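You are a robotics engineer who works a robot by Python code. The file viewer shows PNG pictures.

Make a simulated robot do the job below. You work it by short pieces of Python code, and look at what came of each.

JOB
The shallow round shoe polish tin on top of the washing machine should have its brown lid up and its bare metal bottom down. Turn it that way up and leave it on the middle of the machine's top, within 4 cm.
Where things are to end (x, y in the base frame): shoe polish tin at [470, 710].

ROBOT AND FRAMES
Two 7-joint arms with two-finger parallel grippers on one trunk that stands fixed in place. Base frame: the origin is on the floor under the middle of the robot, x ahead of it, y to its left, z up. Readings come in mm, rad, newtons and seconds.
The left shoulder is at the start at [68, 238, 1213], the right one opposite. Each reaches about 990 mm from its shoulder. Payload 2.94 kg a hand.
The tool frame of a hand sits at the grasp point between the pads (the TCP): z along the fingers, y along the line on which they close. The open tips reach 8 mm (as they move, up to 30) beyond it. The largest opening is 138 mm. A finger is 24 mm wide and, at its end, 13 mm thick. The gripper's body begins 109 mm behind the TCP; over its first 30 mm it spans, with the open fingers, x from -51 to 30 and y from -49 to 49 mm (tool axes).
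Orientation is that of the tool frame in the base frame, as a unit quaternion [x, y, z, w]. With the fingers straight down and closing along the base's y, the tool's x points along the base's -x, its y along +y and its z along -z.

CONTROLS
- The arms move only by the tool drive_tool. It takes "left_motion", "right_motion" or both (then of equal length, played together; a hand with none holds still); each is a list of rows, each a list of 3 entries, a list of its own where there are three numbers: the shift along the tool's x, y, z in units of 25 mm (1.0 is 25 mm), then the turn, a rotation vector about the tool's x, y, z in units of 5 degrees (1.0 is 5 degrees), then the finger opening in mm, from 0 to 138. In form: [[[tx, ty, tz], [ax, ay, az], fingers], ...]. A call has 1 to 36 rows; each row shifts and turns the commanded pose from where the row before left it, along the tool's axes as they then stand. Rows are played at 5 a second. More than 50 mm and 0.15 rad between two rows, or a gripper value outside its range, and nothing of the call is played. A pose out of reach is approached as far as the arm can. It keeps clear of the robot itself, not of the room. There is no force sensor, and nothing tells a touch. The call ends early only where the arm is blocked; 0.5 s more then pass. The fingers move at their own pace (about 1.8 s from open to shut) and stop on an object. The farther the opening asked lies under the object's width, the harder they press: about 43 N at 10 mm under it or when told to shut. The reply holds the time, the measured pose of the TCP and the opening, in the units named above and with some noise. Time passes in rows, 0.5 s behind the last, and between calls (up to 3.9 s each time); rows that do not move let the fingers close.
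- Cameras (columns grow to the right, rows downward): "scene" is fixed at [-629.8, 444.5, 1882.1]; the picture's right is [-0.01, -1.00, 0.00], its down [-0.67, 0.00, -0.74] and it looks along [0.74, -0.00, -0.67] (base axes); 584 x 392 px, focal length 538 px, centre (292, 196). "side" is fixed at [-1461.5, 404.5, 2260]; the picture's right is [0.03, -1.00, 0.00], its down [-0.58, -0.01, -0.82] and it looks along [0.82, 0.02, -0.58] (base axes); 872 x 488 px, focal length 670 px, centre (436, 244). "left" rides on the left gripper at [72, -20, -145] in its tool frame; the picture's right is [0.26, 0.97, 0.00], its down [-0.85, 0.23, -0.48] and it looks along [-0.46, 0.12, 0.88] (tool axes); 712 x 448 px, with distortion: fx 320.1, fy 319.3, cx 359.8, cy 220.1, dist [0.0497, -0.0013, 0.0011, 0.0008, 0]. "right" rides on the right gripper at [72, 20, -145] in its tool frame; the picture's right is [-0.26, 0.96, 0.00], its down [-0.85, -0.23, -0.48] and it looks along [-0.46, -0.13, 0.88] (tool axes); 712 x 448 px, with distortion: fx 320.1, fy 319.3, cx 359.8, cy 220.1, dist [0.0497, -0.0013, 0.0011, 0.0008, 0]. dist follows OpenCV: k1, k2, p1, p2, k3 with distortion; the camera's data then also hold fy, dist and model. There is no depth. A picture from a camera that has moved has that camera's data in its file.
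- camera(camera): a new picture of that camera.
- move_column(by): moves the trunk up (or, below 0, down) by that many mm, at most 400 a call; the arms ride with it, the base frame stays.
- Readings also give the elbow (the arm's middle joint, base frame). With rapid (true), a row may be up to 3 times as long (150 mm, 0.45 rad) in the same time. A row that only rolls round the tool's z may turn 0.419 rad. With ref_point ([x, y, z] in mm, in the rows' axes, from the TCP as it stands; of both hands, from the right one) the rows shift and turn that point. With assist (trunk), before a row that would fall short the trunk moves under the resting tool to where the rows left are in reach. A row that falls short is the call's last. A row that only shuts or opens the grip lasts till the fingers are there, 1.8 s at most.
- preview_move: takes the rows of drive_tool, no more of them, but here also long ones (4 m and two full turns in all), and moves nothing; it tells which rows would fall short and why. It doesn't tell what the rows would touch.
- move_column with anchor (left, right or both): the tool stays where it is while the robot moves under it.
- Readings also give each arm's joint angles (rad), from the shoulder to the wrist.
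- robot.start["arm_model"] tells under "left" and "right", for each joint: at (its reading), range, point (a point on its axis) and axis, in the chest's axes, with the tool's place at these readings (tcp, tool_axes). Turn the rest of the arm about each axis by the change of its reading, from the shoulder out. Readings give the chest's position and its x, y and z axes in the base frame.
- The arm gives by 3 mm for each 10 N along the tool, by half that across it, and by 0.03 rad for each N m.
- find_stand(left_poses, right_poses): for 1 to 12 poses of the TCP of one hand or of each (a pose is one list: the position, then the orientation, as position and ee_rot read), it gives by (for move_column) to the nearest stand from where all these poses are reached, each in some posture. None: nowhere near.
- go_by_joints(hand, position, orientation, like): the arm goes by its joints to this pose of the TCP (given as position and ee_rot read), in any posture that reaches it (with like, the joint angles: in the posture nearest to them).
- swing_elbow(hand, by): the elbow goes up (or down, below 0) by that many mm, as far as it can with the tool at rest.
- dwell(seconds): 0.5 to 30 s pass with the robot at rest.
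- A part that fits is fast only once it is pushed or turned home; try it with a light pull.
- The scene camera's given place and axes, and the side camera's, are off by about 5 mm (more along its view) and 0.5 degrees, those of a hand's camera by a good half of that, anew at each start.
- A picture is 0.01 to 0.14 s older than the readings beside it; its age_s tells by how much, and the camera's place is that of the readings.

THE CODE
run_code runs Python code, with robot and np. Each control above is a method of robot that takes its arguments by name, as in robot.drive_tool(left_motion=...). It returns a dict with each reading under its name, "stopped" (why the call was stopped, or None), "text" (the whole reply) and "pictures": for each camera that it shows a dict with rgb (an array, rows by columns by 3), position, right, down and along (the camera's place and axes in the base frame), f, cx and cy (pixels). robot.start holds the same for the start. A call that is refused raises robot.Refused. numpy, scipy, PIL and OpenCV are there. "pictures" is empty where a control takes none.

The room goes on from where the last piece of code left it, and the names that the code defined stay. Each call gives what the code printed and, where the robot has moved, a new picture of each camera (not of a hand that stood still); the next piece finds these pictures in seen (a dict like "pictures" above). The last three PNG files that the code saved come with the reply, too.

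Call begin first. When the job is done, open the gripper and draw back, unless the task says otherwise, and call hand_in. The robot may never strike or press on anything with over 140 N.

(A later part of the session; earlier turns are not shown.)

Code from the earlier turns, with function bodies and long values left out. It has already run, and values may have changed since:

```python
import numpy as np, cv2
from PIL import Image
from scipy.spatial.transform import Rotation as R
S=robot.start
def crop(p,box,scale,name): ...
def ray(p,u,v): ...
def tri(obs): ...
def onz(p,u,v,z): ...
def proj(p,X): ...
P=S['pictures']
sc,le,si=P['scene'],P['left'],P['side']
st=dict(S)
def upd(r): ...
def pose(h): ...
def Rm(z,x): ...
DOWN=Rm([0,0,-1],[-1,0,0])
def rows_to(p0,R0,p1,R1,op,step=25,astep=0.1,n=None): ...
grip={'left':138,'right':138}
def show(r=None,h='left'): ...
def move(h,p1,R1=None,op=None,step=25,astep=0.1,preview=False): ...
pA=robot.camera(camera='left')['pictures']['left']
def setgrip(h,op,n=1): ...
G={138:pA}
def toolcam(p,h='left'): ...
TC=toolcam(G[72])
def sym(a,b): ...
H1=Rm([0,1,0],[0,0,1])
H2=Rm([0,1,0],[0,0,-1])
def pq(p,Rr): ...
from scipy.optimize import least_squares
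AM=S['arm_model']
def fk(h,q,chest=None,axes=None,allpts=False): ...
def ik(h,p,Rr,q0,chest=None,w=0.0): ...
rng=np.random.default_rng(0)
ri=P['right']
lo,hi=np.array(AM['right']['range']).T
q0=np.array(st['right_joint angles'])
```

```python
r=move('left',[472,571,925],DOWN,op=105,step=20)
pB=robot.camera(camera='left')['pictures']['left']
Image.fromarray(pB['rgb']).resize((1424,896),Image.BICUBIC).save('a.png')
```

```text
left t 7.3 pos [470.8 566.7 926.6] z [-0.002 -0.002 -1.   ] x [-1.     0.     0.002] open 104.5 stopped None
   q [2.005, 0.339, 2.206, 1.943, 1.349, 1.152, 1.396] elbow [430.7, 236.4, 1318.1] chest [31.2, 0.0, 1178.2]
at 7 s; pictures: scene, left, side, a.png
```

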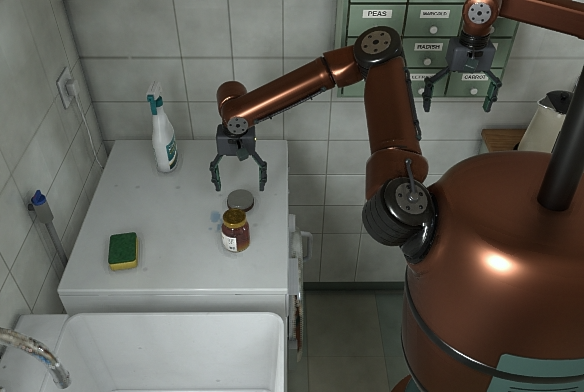

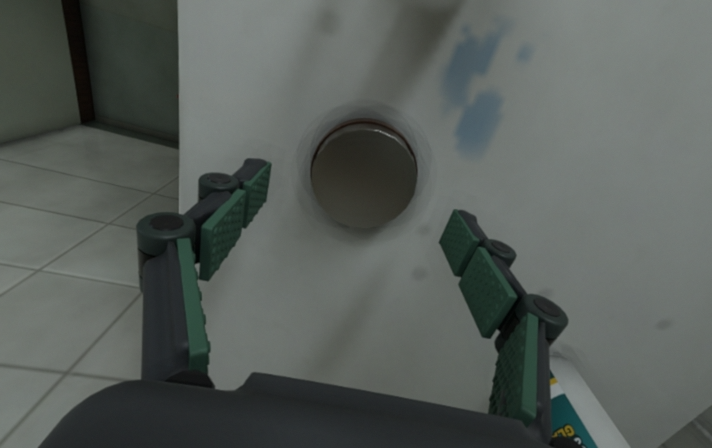

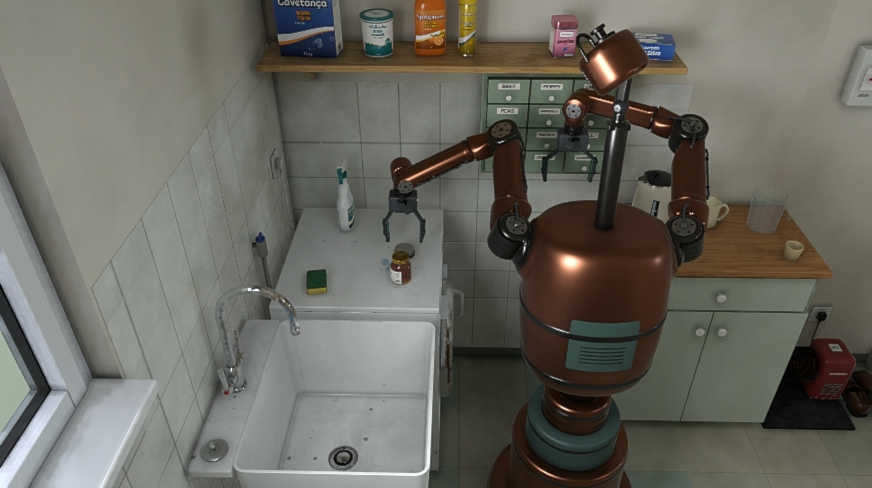

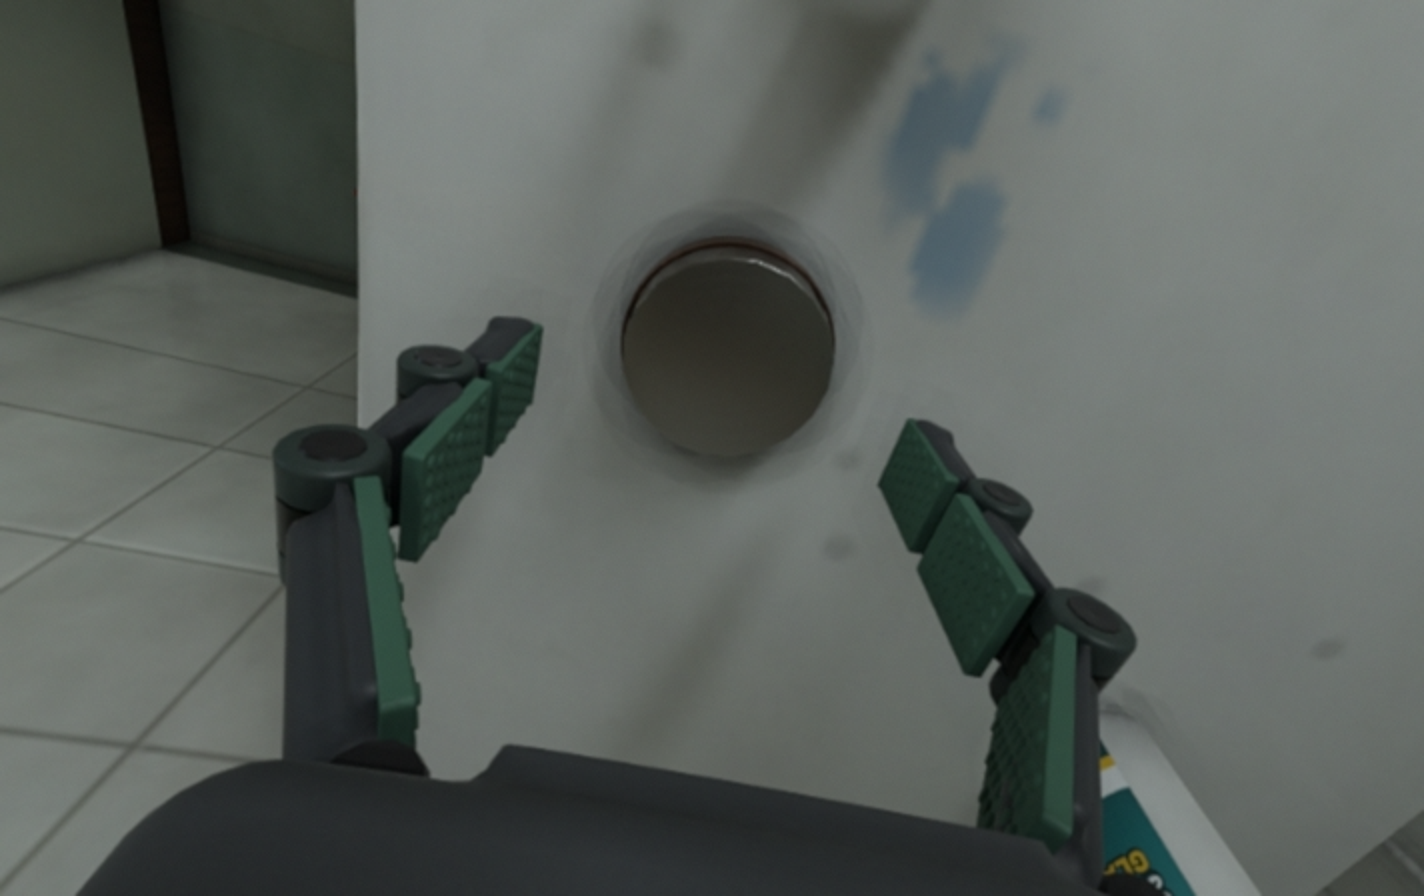

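```python
cmd={'left':(np.array([470.6,568.0,925.4]),DOWN),'right':(np.array(S['right_position']),R.from_quat(S['right_ee_rot']))}
def move(h,p1,R1=None,op=None,step=25,astep=0.1,preview=False,tail=1):
    p0,R0=cmd[h]
    if R1 is None:R1=R0
    if op is None: op=grip[h]
    rows=rows_to(p0,R0,p1,R1,op,step,astep)+[[[0,0,0],[0,0,0],op]]*tail
    if preview:
        r=robot.preview_move(**{h+'_motion':rows});print(r['text']);return r
    assert len(rows)<=36,len(rows)
    grip[h]=op
    r=upd(robot.drive_tool(**{h+'_motion':rows}));show(r,h)
    if r['stopped']: print(r['text']);cmd[h]=pose(h);raise RuntimeError('stopped')
    cmd[h]=(np.array(p1,float),R1);return r
print('dot',tri([(le,220+646/6,130+452/6),(pA,903/2,130/2),(pB,1048/2,106/2)]))
print('spot2',tri([(le,220+510/6,130+805/6),(pA,785/2,376/2),(pB,848/2,459/2)]))
print('spot3',tri([(le,307,283),(pA,783/2,444/2),(pB,839/2,547/2)]))
def circ(c,r,z,n=120):
    t=np.linspace(0,2*np.pi,n);return np.c_[c[0]+r*np.cos(t),c[1]+r*np.sin(t),np.full(n,z)]
def overlay(p,curves,box,scale,name,gain=1.6):
    im=np.array(Image.fromarray(p['rgb']).crop(box).resize(((box[2]-box[0])*scale,(box[3]-box[1])*scale),Image.BICUBIC))
    im=np.clip(im*gain,0,255).astype(np.uint8)
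    for C,col in curves:
        for u,v in proj(p,C): cv2.circle(im,(int((u-box[0]+.5)*scale),int((v-box[1]+.5)*scale)),1,col,-1)
    if name: Image.fromarray(im).save(name)
    return im
cs=[(circ([473.5,570.5],35.5,869),(255,0,0)),(circ([473.5,570.5],37,860),(0,255,0)),(circ([473.5,570.5],37,851),(0,0,255))]
overlay(pB,cs,(295,105,435,245),6,'a.png');overlay(pA,cs,(300,95,400,195),8,'b.png');overlay(le,cs,(245,215,305,275),12,'c.png')
```

```text
dot (array([377.4, 643.8, 850.2]), [1.9, 0.4, 2.0])
spot2 (array([509.9, 629.8, 848.6]), [1.6, 0.3, 1.5])
spot3 (array([552.9, 642. , 848.3]), [2.1, 1.0, 1.9])
at 7 s; pictures: a.png, b.png, c.png
```

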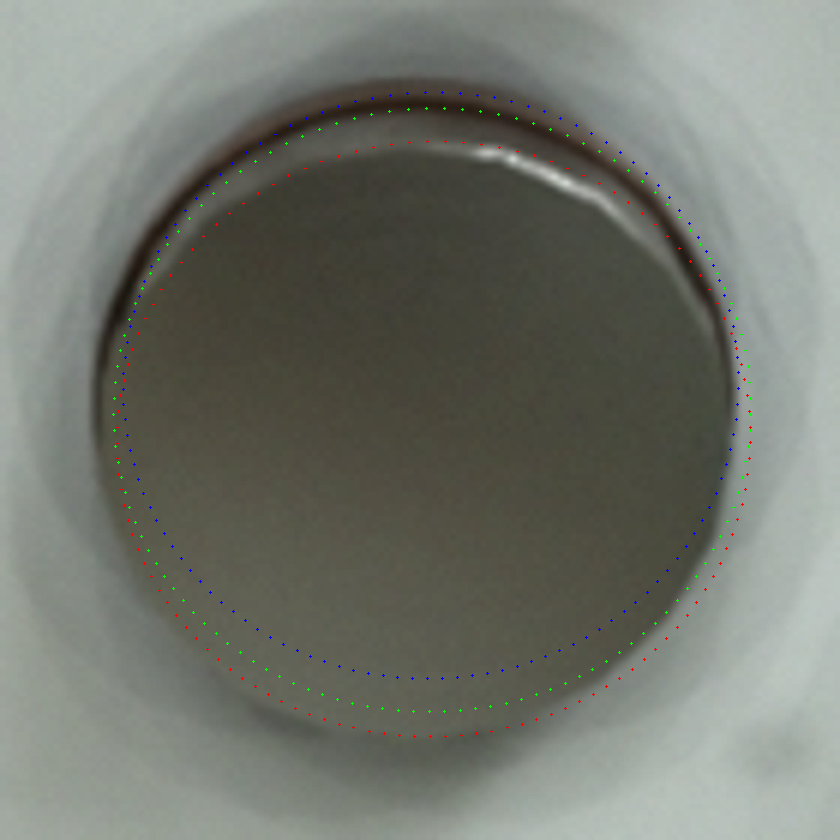

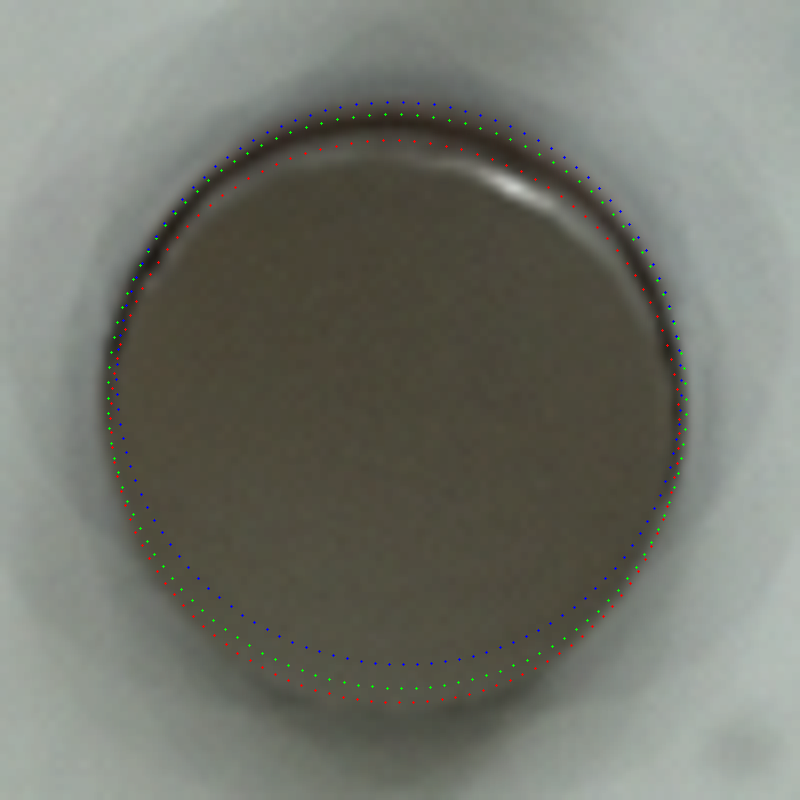

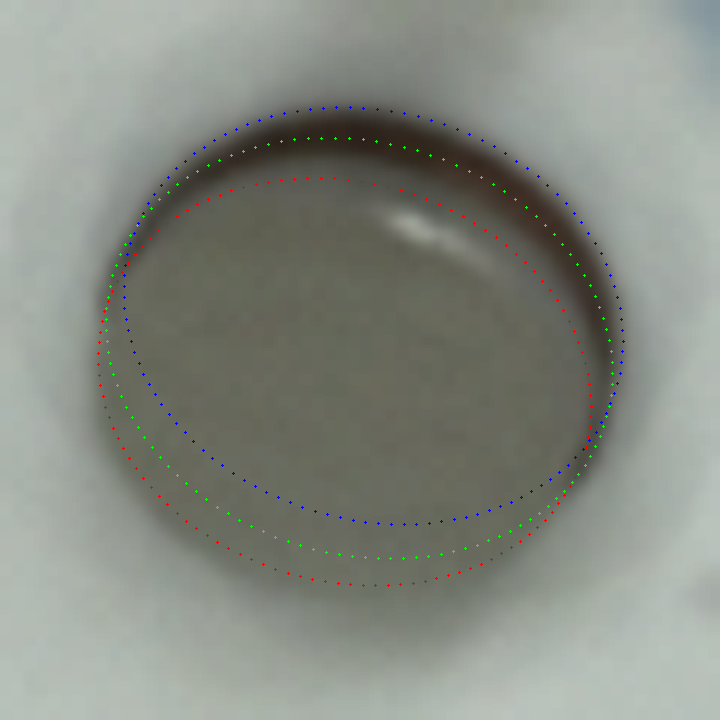

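```python
r=move('left',[471,570.3,880.5],DOWN,op=92,step=10,tail=2)
pC=robot.camera(camera='left')['pictures']['left']
cs=[(circ([473,569.5],35.5,871),(255,0,0)),(circ([473,569.5],37.5,861),(0,255,0)),(circ([473,569.5],37.5,850),(0,0,255))]
overlay(pC,cs,(200,90,520,330),4,'a.png')
```

```text
left t 8.9 pos [470.4 569.2 880.8] z [ 0.006  0.    -1.   ] x [-1.     0.    -0.006] open 91.8 stopped None
   q [1.934, 0.346, 2.279, 1.934, 1.445, 1.1, 1.356] elbow [438.5, 244.2, 1289.1] chest [31.3, 0.0, 1178.2]
at 9 s; pictures: scene, left, side, a.png
```

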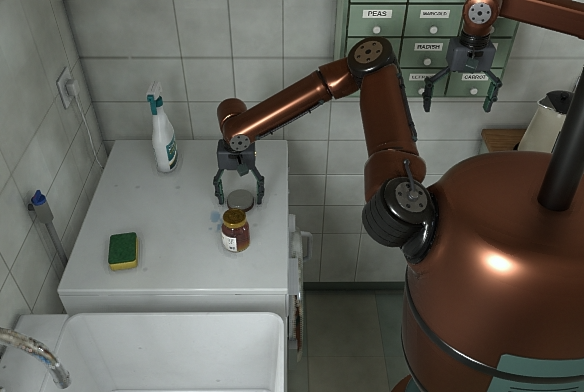

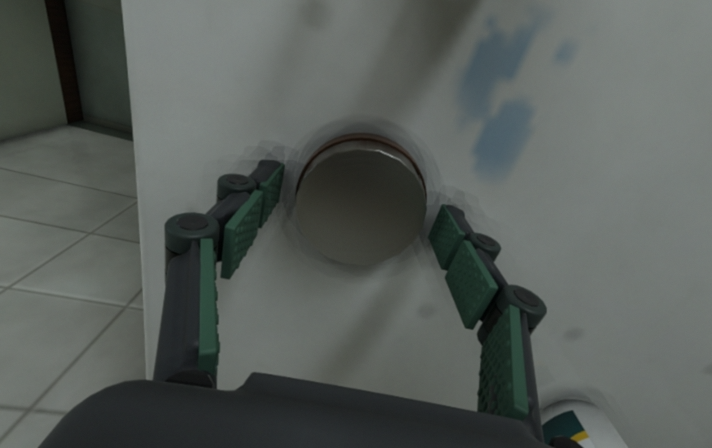

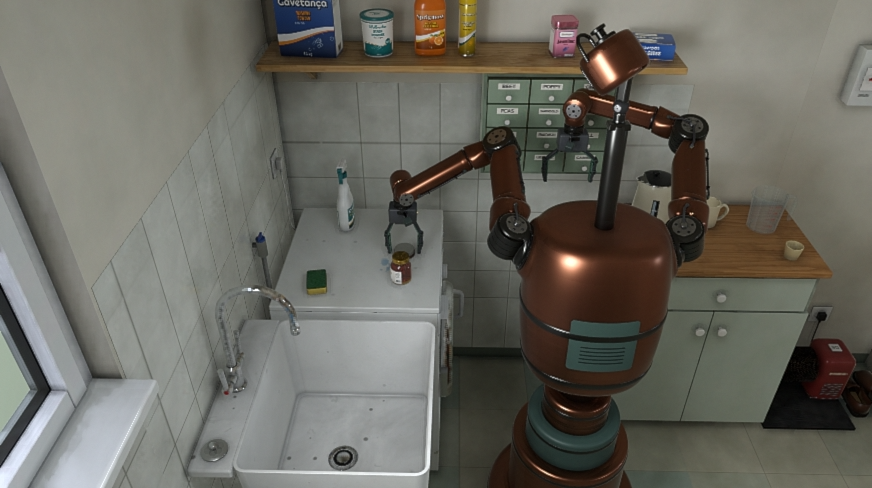

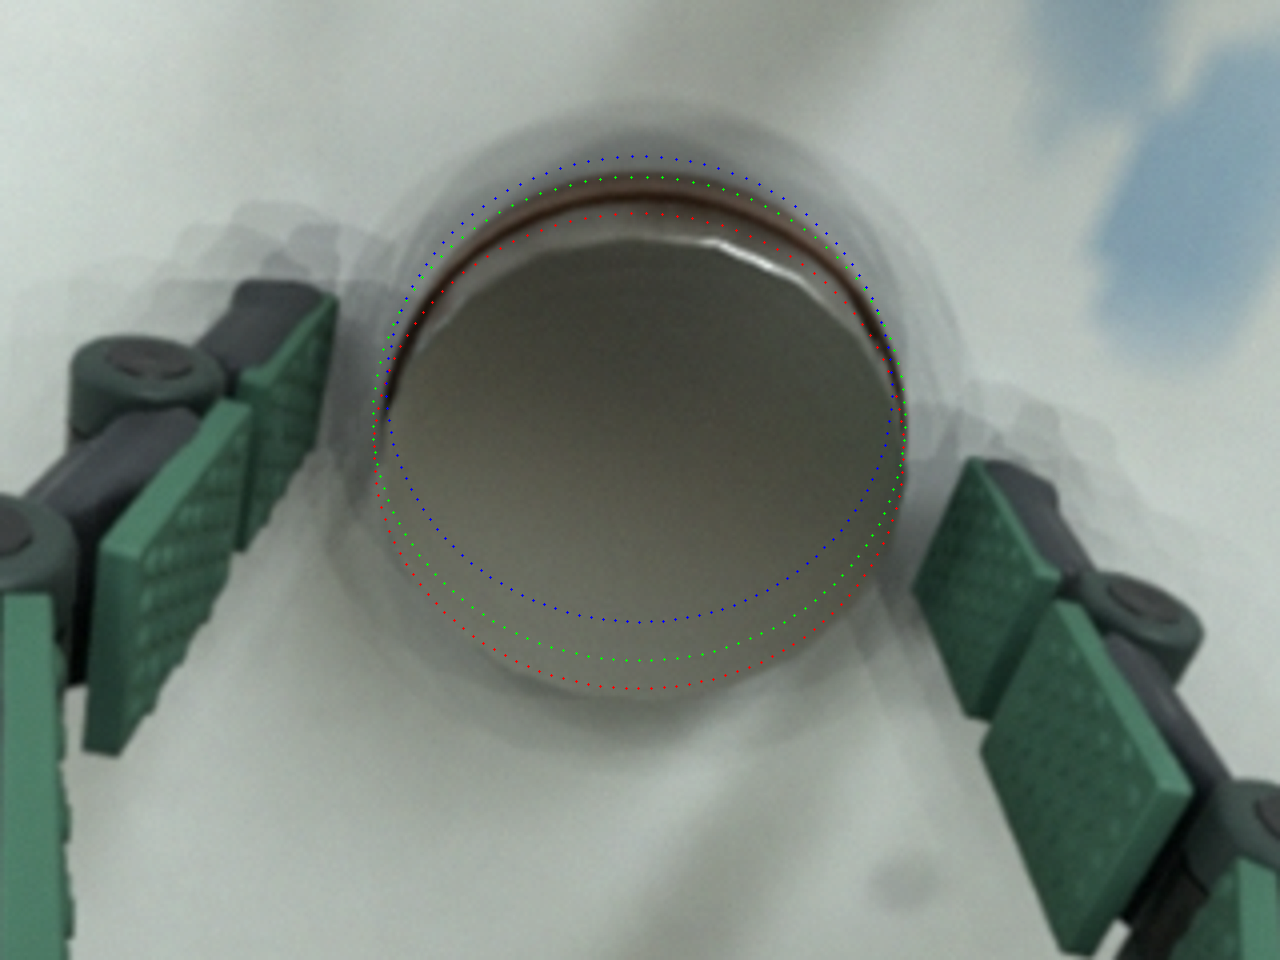

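```python
r=move('left',[473,570.8,880.0],DOWN,op=92,step=10,tail=1)
setgrip('left',78,1)
setgrip('left',66,3)
pD=robot.camera(camera='left')['pictures']['left']
overlay(pD,[],(200,90,520,330),4,'a.png')
```

```text
left t 9.5 pos [472.1 569.  879.7] z [ 0.006 -0.002 -1.   ] x [-1.     0.002 -0.006] open 91.8 stopped None
   q [1.932, 0.346, 2.279, 1.927, 1.445, 1.101, 1.361] elbow [439.1, 246.7, 1290.0] chest [31.3, 0.1, 1178.2]
left t 10.2 pos [472.5 569.2 879.2] z [ 0.006 -0.002 -1.   ] x [-1.     0.002 -0.006] open 77.7 stopped None
   q [1.93, 0.347, 2.279, 1.925, 1.445, 1.101, 1.363] elbow [438.1, 246.9, 1290.9] chest [31.3, 0.1, 1178.2]
left t 11.3 pos [471.8 569.4 879.7] z [ 0.006 -0.002 -1.   ] x [-1.     0.002 -0.006] open 74.8 stopped None
   q [1.93, 0.347, 2.279, 1.925, 1.443, 1.103, 1.363] elbow [438.1, 246.9, 1290.9] chest [31.3, 0.1, 1178.2]
at 11 s; pictures: scene, left, side, a.png
```

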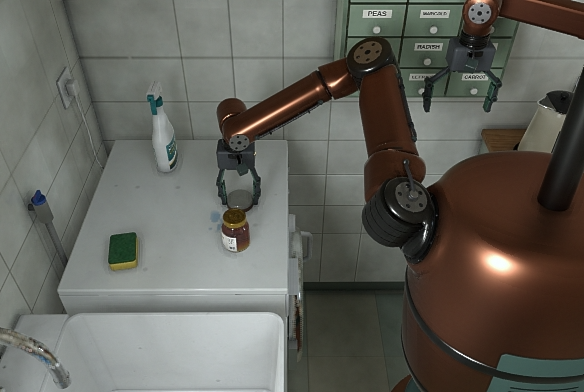

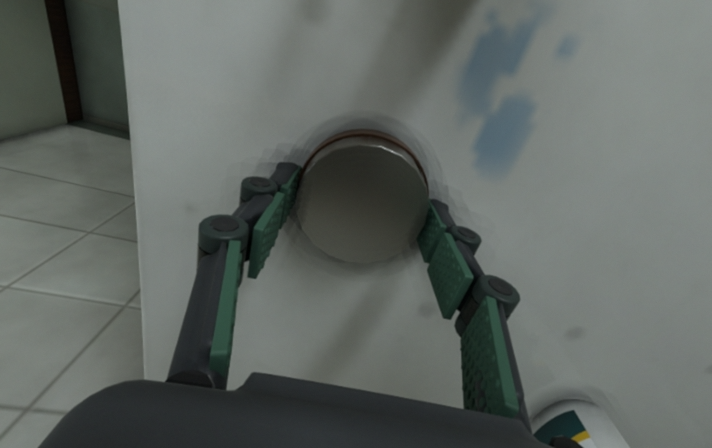

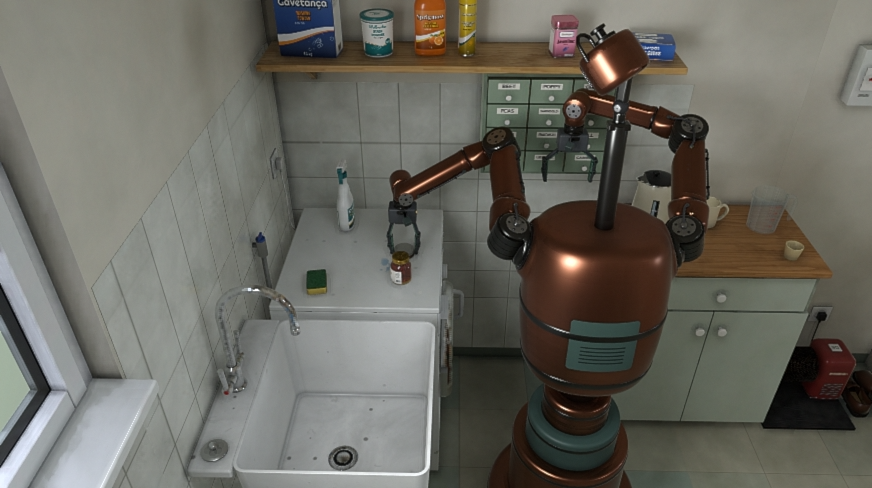

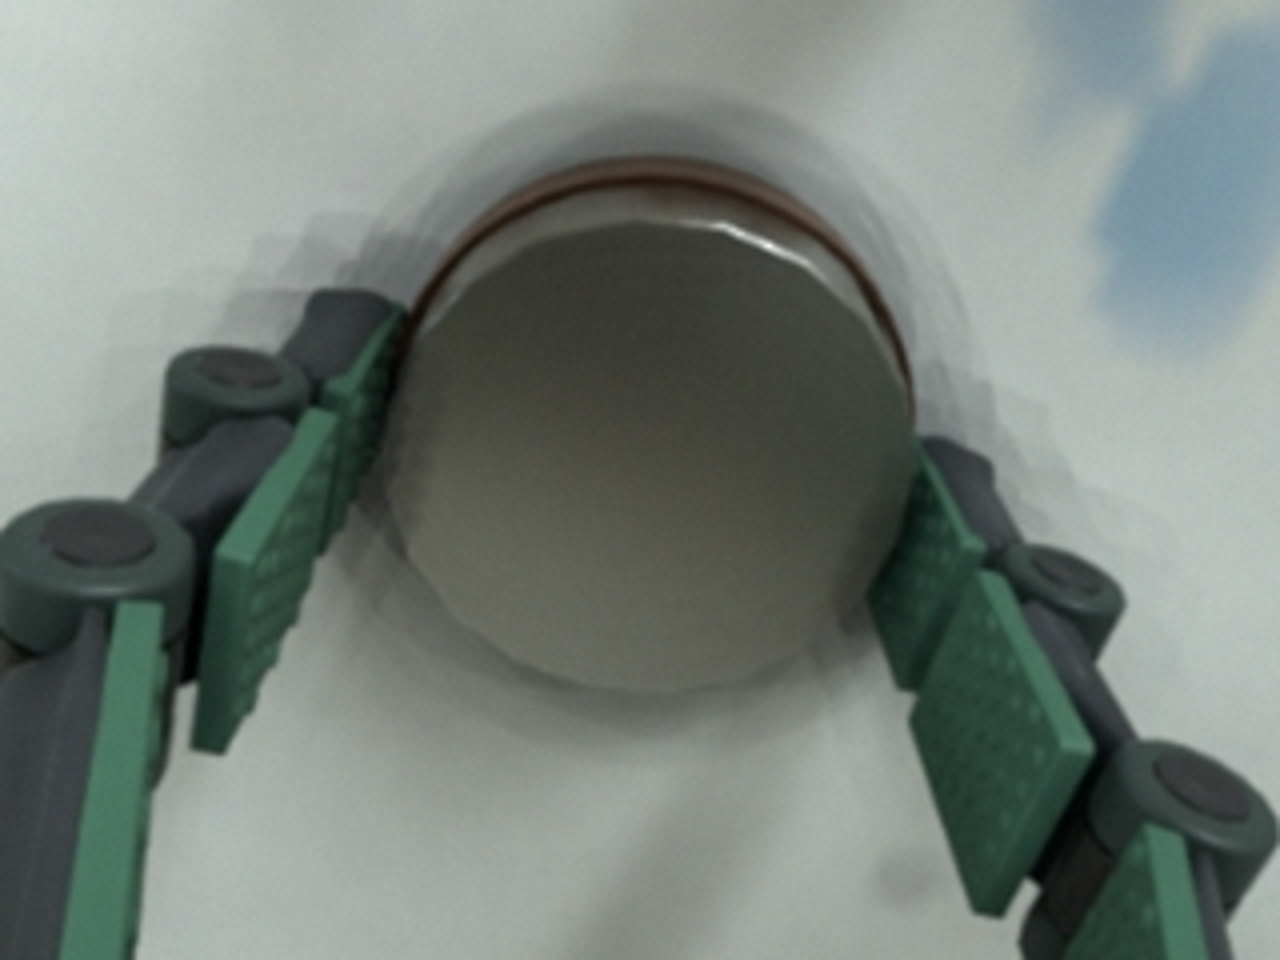

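```python
r=move('left',[473,570.8,925],DOWN,step=10,tail=0)
r=move('left',[490,520,925],DOWN,step=15,tail=1)
pE=robot.camera(camera='left')['pictures']['left']
overlay(pE,[],(200,90,520,330),4,'a.png')
def path_rows(h,wps,op,step=25,astep=0.1):
    p0,R0=cmd[h];rows=[]
    for p1,R1 in wps:
        rows+=rows_to(p0,R0,p1,R1,op,step,astep);p0,R0=np.array(p1,float),R1
    return rows
HX=Rm([0,1,0],[-1,0,0])
for name,wps in {'up':[([490,330,960],H1),([490,400,906],H1),([490,508,906],H1),([490,508,945],H1),([490,508,945],Rm([0,1,0],[1,0,0])),([490,508,945],H2)],
  'up2':[([490,330,960],H1),([490,400,906],H1),([490,508,906],H1),([490,508,945],H1),([490,508,945],HX),([490,508,945],H2)],
  'down':[([490,330,960],H2),([490,400,906],H2),([490,508,906],H2),([490,508,945],H2),([490,508,945],HX),([490,508,945],H1)]}.items():
    rows=path_rows('right',wps,105,50,0.3);print(name,len(rows))
    try: print(robot.preview_move(right_motion=rows)['text'])
    except Exception as e: print(e)
```

```text
left t 12.9 pos [471.5 568.8 923.5] z [ 0.004 -0.002 -1.   ] x [-1.     0.002 -0.004] open 70.3 stopped None
   q [2.004, 0.353, 2.222, 1.932, 1.353, 1.136, 1.396] elbow [429.6, 240.6, 1318.9] chest [31.1, -1.6, 1179.0]
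left t 14.1 pos [488.7 518.3 926. ] z [ 0.006  0.002 -1.   ] x [-1.     0.    -0.006] open 66.1 stopped None
   q [2.047, 0.234, 2.255, 2.002, 1.377, 1.129, 1.454] elbow [425.0, 190.7, 1325.3] chest [30.9, -1.8, 1179.0]
up 26
every row is in reach
up2 26
right hand would fall short: row 19, 20, 21, 22, 23, 24, 25, 26 (row 19: the arm would meet the robot's body; short by 0.0 mm and 0.297 rad; another posture of the arm reaches the last pose; with assist the robot looks for a place from which the rows are in reach)
down 26
every row is in reach
at 14 s; pictures: scene, left, side, a.png
```

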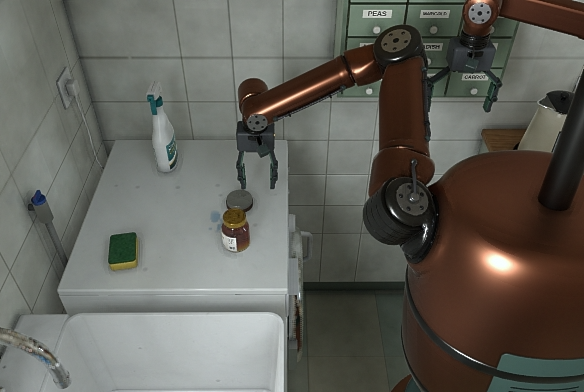

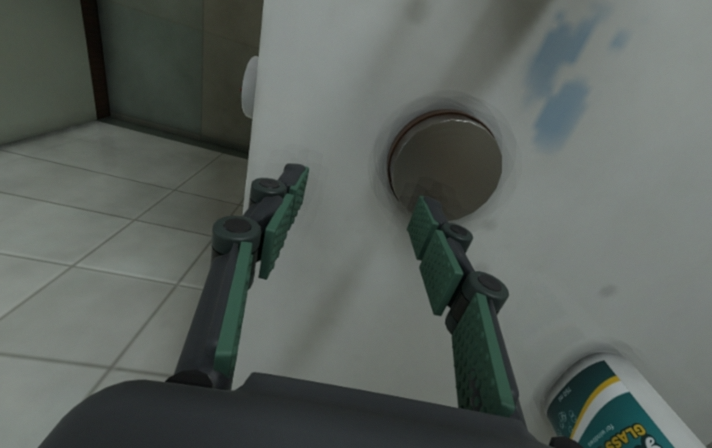

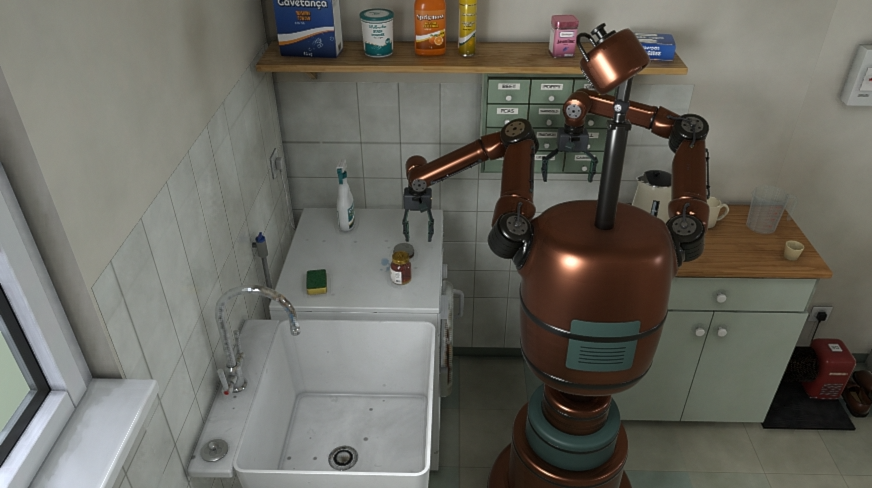

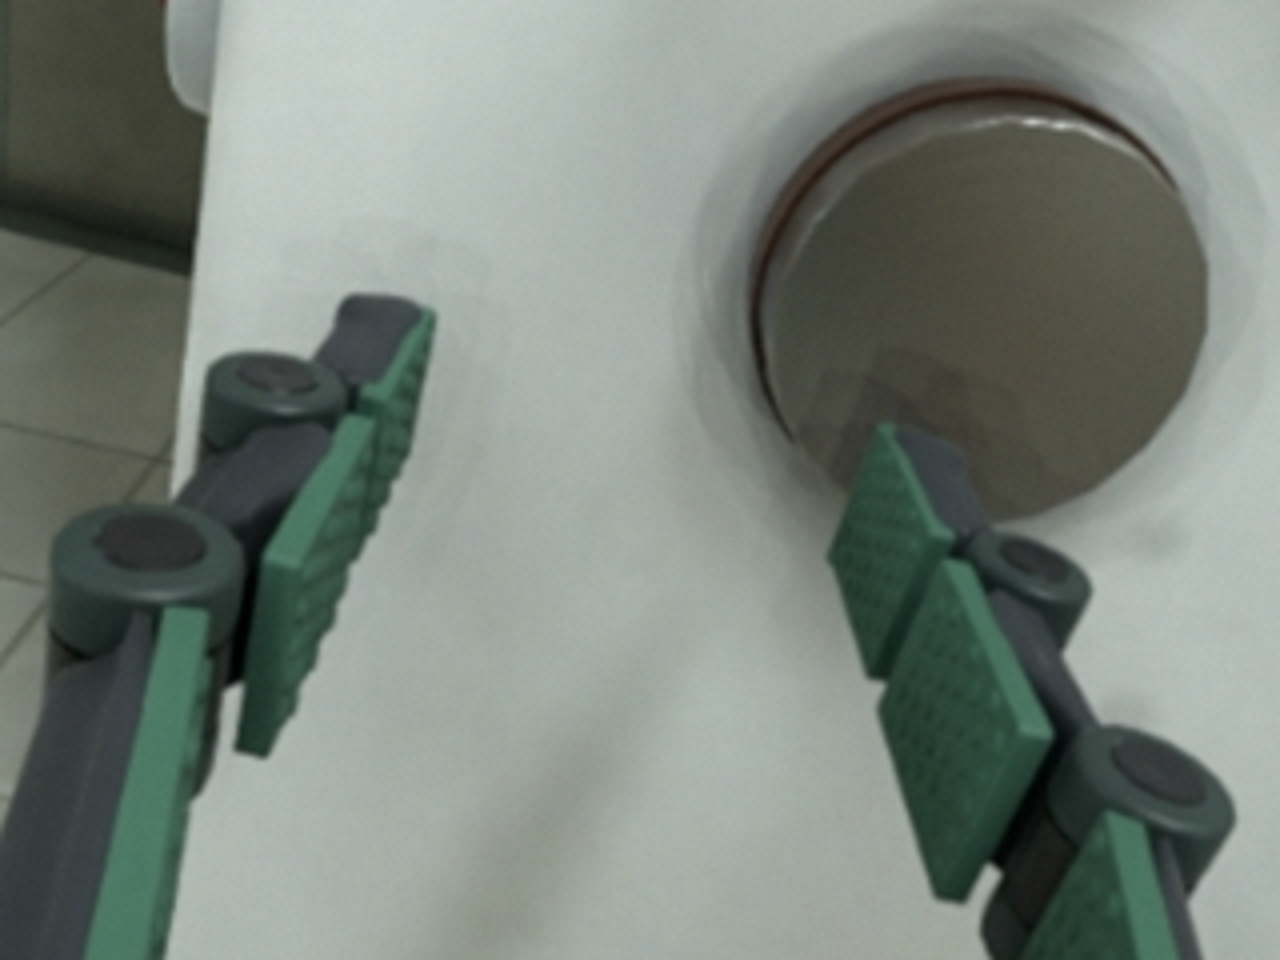

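```python
cs=[(circ([473,569.5],35.5,871),(255,0,0)),(circ([473,569.5],37.5,861),(0,255,0)),(circ([473,569.5],37.5,850),(0,0,255))]
r=move('left',[473,570.8,945],DOWN,op=100,step=15,tail=1)
pF=robot.camera(camera='left')['pictures']['left']
overlay(pF,cs,(280,80,440,240),5,'a.png')
pa=np.array(cmd['right'][0]);Ra=cmd['right'][1]
mid=Ra*R.from_rotvec((Ra.inv()*H2).as_rotvec()*0.5)
print(mid.as_matrix().round(2))
rows=path_rows('right',[([460,30,1130],Ra),([460,180,1030],mid),([475,350,945],H2)],100,30,0.12);print(len(rows))
print(robot.preview_move(right_motion=rows)['text'])
move('right',[460,30,1130],Ra,op=100,step=15,tail=0)
move('right',[460,180,1030],mid,op=100,step=20,astep=0.08)
```

```text
left t 15.4 pos [472.5 570.1 945.5] z [ 0.006 -0.    -1.   ] x [-1.     0.002 -0.006] open 99.3 stopped None
   q [2.023, 0.346, 2.176, 1.932, 1.323, 1.175, 1.405] elbow [426.8, 237.7, 1326.6] chest [31.0, -1.8, 1179.0]
[[-0.67 -0.67  0.33]
 [-0.33  0.67  0.67]
 [-0.67  0.34 -0.67]]
20
every row is in reach
right t 16.7 pos [ 459.8   28.8 1130.3] z [-0.002  0.    -1.   ] x [-1.     0.002  0.002] open 99.9 stopped None
   q [1.974, 0.716, -1.323, 1.602, -1.169, 1.634, -1.815] elbow [410.0, -314.4, 1351.8] chest [31.0, -1.6, 1179.0]
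right t 20.0 pos [ 461.3  180.7 1031.8] z [ 0.333  0.667 -0.666] x [-0.666 -0.333 -0.667] open 99.9 stopped None
   q [1.674, 0.67, -1.292, 2.004, -2.021, 0.85, -1.88] elbow [435.7, -331.3, 1250.5] chest [30.2, 0.5, 1183.9]
at 20 s; pictures: scene, right, left, side, a.png
```

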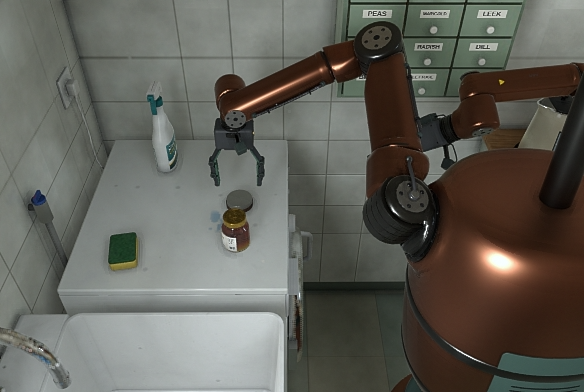

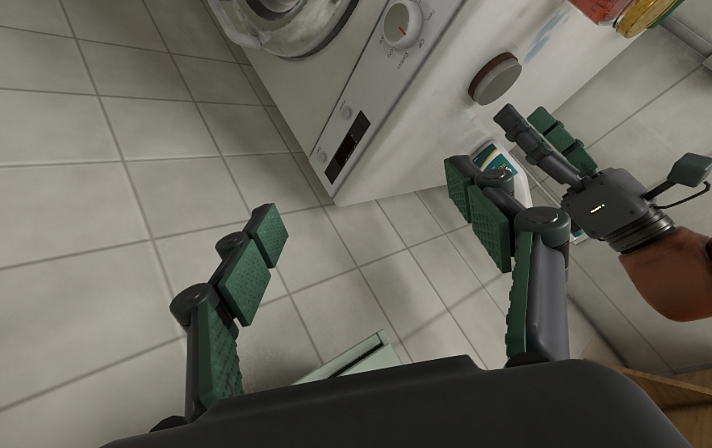

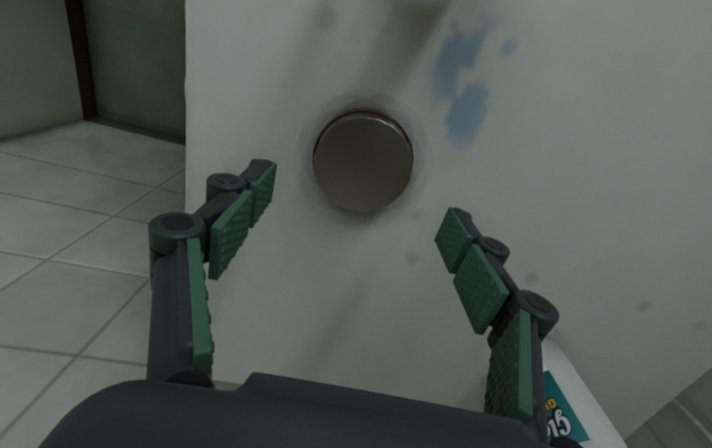

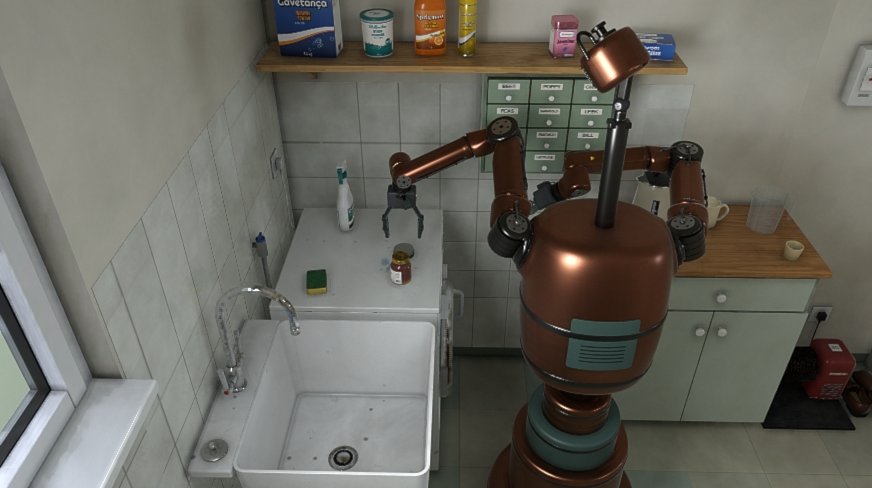

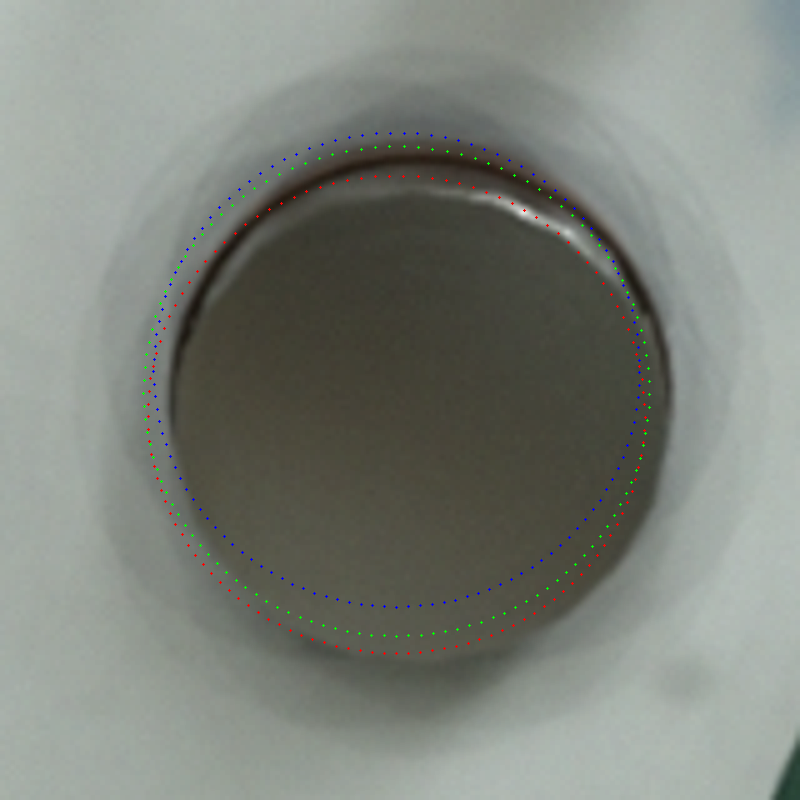

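```python
pR0=seen['right']
move('right',[475,350,965],H2,op=100,step=20,astep=0.08)
pR1=robot.camera(camera='right')['pictures']['right']
Image.fromarray(pR1['rgb']).rotate(180).resize((1424,896),Image.BICUBIC).save('a.png')
overlay(pR0,[],(450,30,550,130),8,'b.png',1.3)
```

```text
right t 23.3 pos [476.5 351.1 962.7] z [0.001 1.    0.001] x [ 0.001  0.001 -1.   ] open 99.9 stopped None
   q [1.374, 0.284, -1.45, 1.368, -2.515, -0.302, -2.461] elbow [429.7, -231.8, 1089.5] chest [29.9, 0.7, 1184.2]
at 23 s; pictures: scene, right, side, a.png, b.png
```

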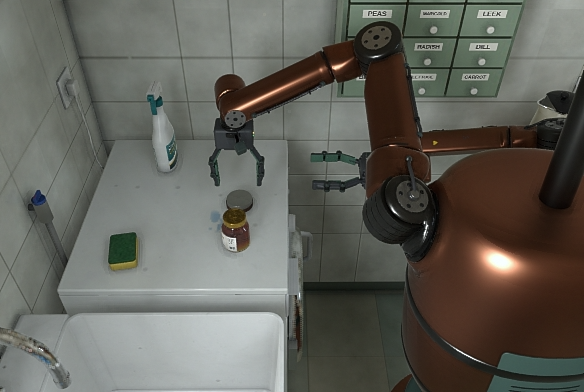

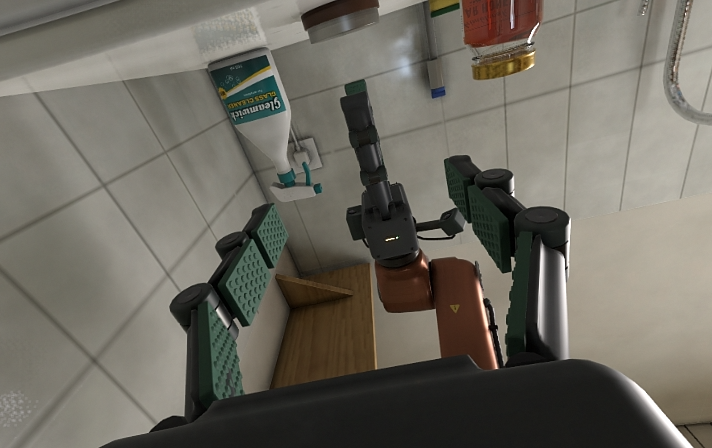

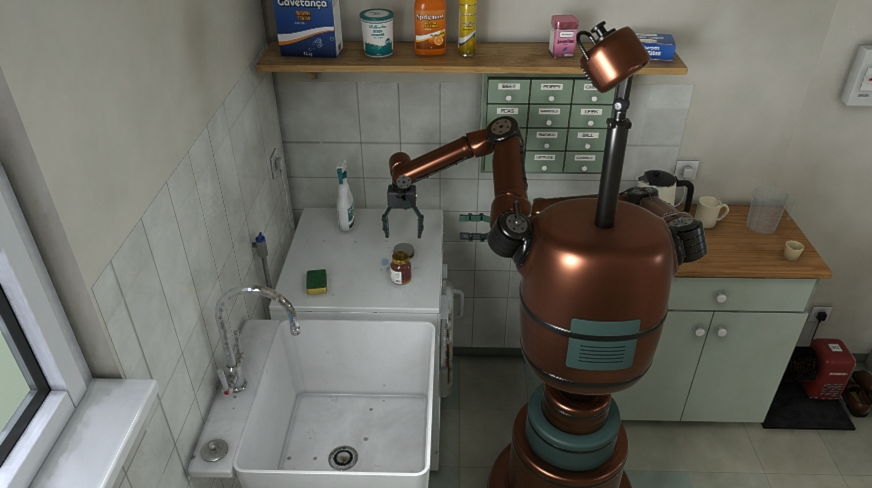

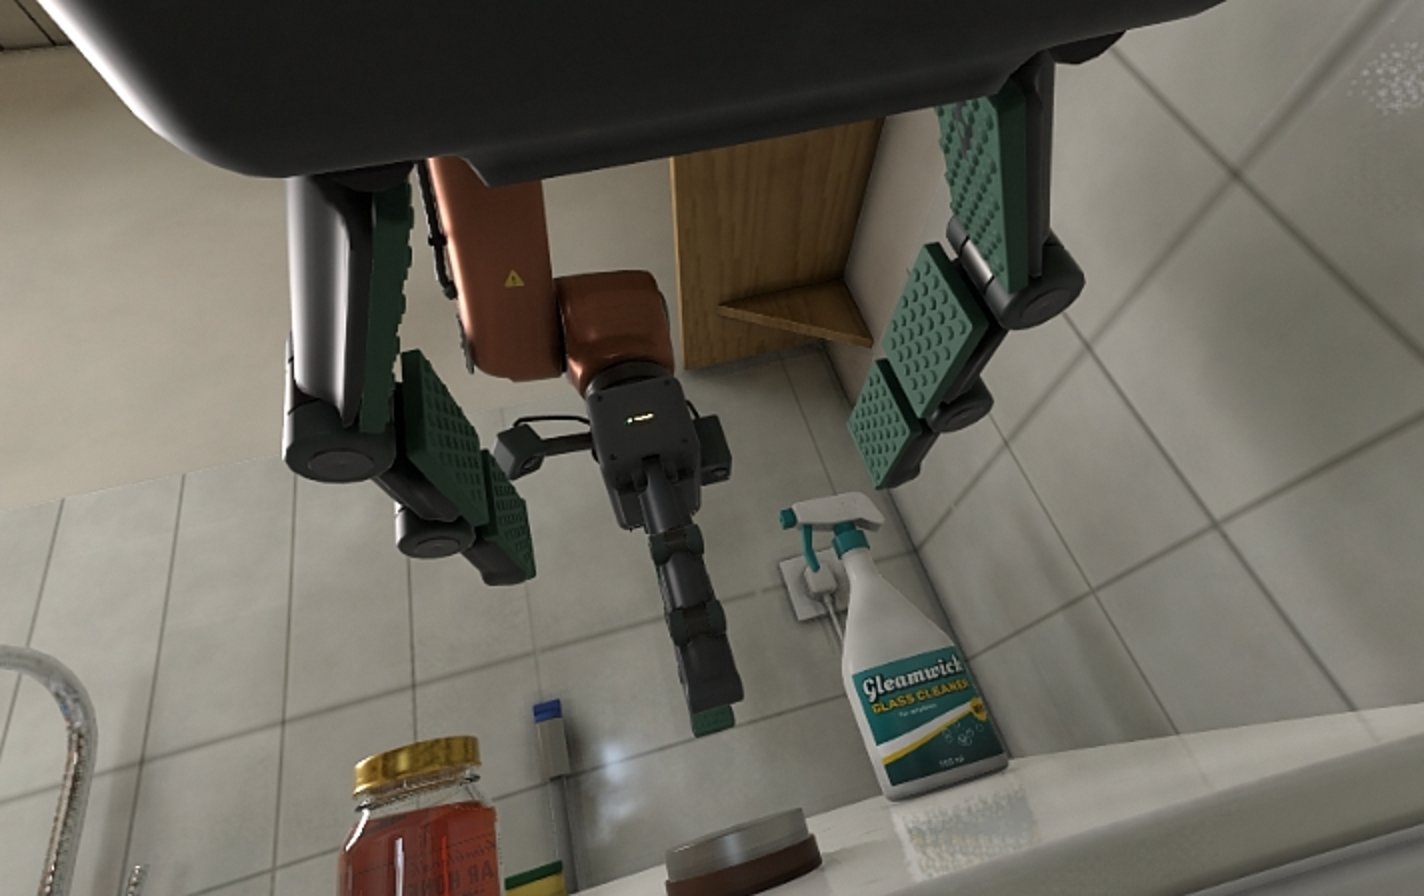

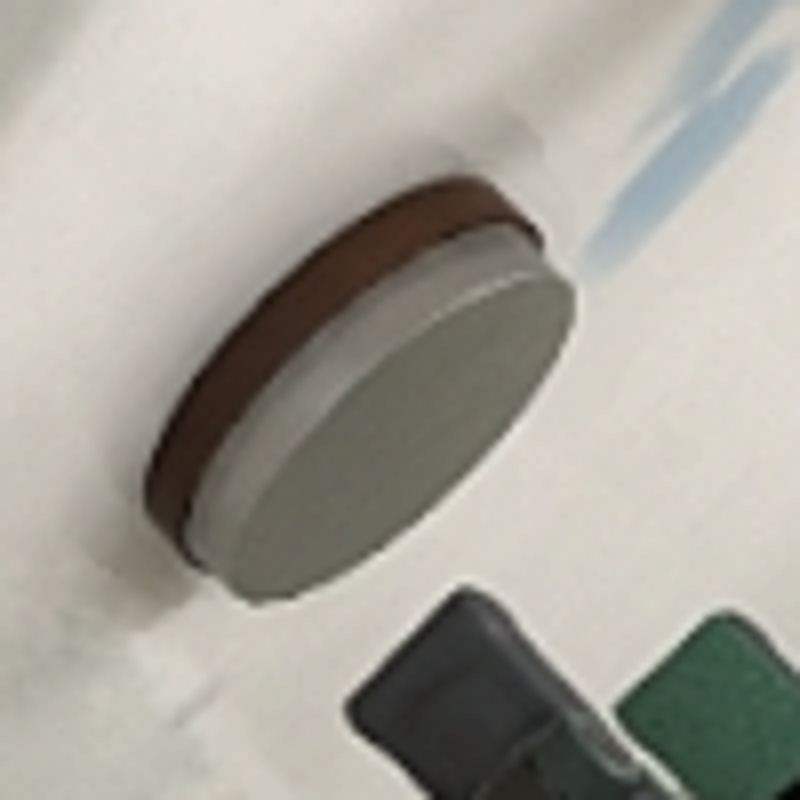

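```python
a=np.radians(14);HV=Rm([0,np.cos(a),-np.sin(a)],[0,0,-1])
move('right',[475,400,918],HV,op=100,step=15,astep=0.06)
move('left',[473.5,574,880.0],DOWN,op=86,step=12,tail=2)
pR2=robot.camera(camera='right')['pictures']['right']
pG=robot.camera(camera='left')['pictures']['left']
def upright(p,c,half,scale,name=None,gain=1.3,marks=()):
    # virtual level camera aimed at c
    o=np.array(p['position']);al=np.array(c,float)-o;D=np.linalg.norm(al);al/=D
    rt=np.cross(al,[0,0,1.]);rt/=np.linalg.norm(rt);dn=np.cross(al,rt)
    W,Hh=int(2*half[0]*scale),int(2*half[1]*scale)
    uu,vv=np.meshgrid((np.arange(W)-W/2)/scale,(np.arange(Hh)-Hh/2)/scale)
    X=np.array(c,float)+uu.reshape(-1,1)*rt+vv.reshape(-1,1)*dn
    m=proj(p,X).reshape(Hh,W,2).astype(np.float32)
    im=cv2.remap(np.ascontiguousarray(p['rgb']),m[...,0],m[...,1],cv2.INTER_CUBIC);im=np.clip(im*gain,0,255).astype(np.uint8)
    for C,col in marks:
        Y=np.atleast_2d(C)-o;Y=Y*(D/(Y@al))[:,None]
        for y in Y: cv2.circle(im,(int(W/2+y@rt*scale),int(Hh/2+y@dn*scale)),1,col,-1)
    if name: Image.fromarray(im).save(name)
    return im
upright(pR2,[474,536,870],(60,40),10,'a.png')
cs=[(circ([475,573.5],35.5,871),(255,0,0)),(circ([475,573.5],37.5,861),(0,255,0)),(circ([475,573.5],37.5,850),(0,0,255))]
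overlay(pG,cs,(200,90,520,330),4,'b.png')
```

```text
right t 25.1 pos [476.8 397.8 917.1] z [-0.003  0.97  -0.241] x [ 0.001 -0.241 -0.97 ] open 99.9 stopped None
   q [1.6, 0.134, -1.639, 1.223, -2.485, -0.201, -2.257] elbow [435.8, -150.9, 1155.2] chest [30.0, 1.0, 1184.2]
left t 27.3 pos [473.5 573.6 881.4] z [ 0.004  0.    -1.   ] x [-1.     0.    -0.004] open 85.4 stopped None
   q [1.909, 0.349, 2.285, 1.908, 1.452, 1.1, 1.368] elbow [440.4, 249.4, 1288.0] chest [30.0, 1.0, 1184.2]
at 27 s; pictures: scene, right, left, side, a.png, b.png
```

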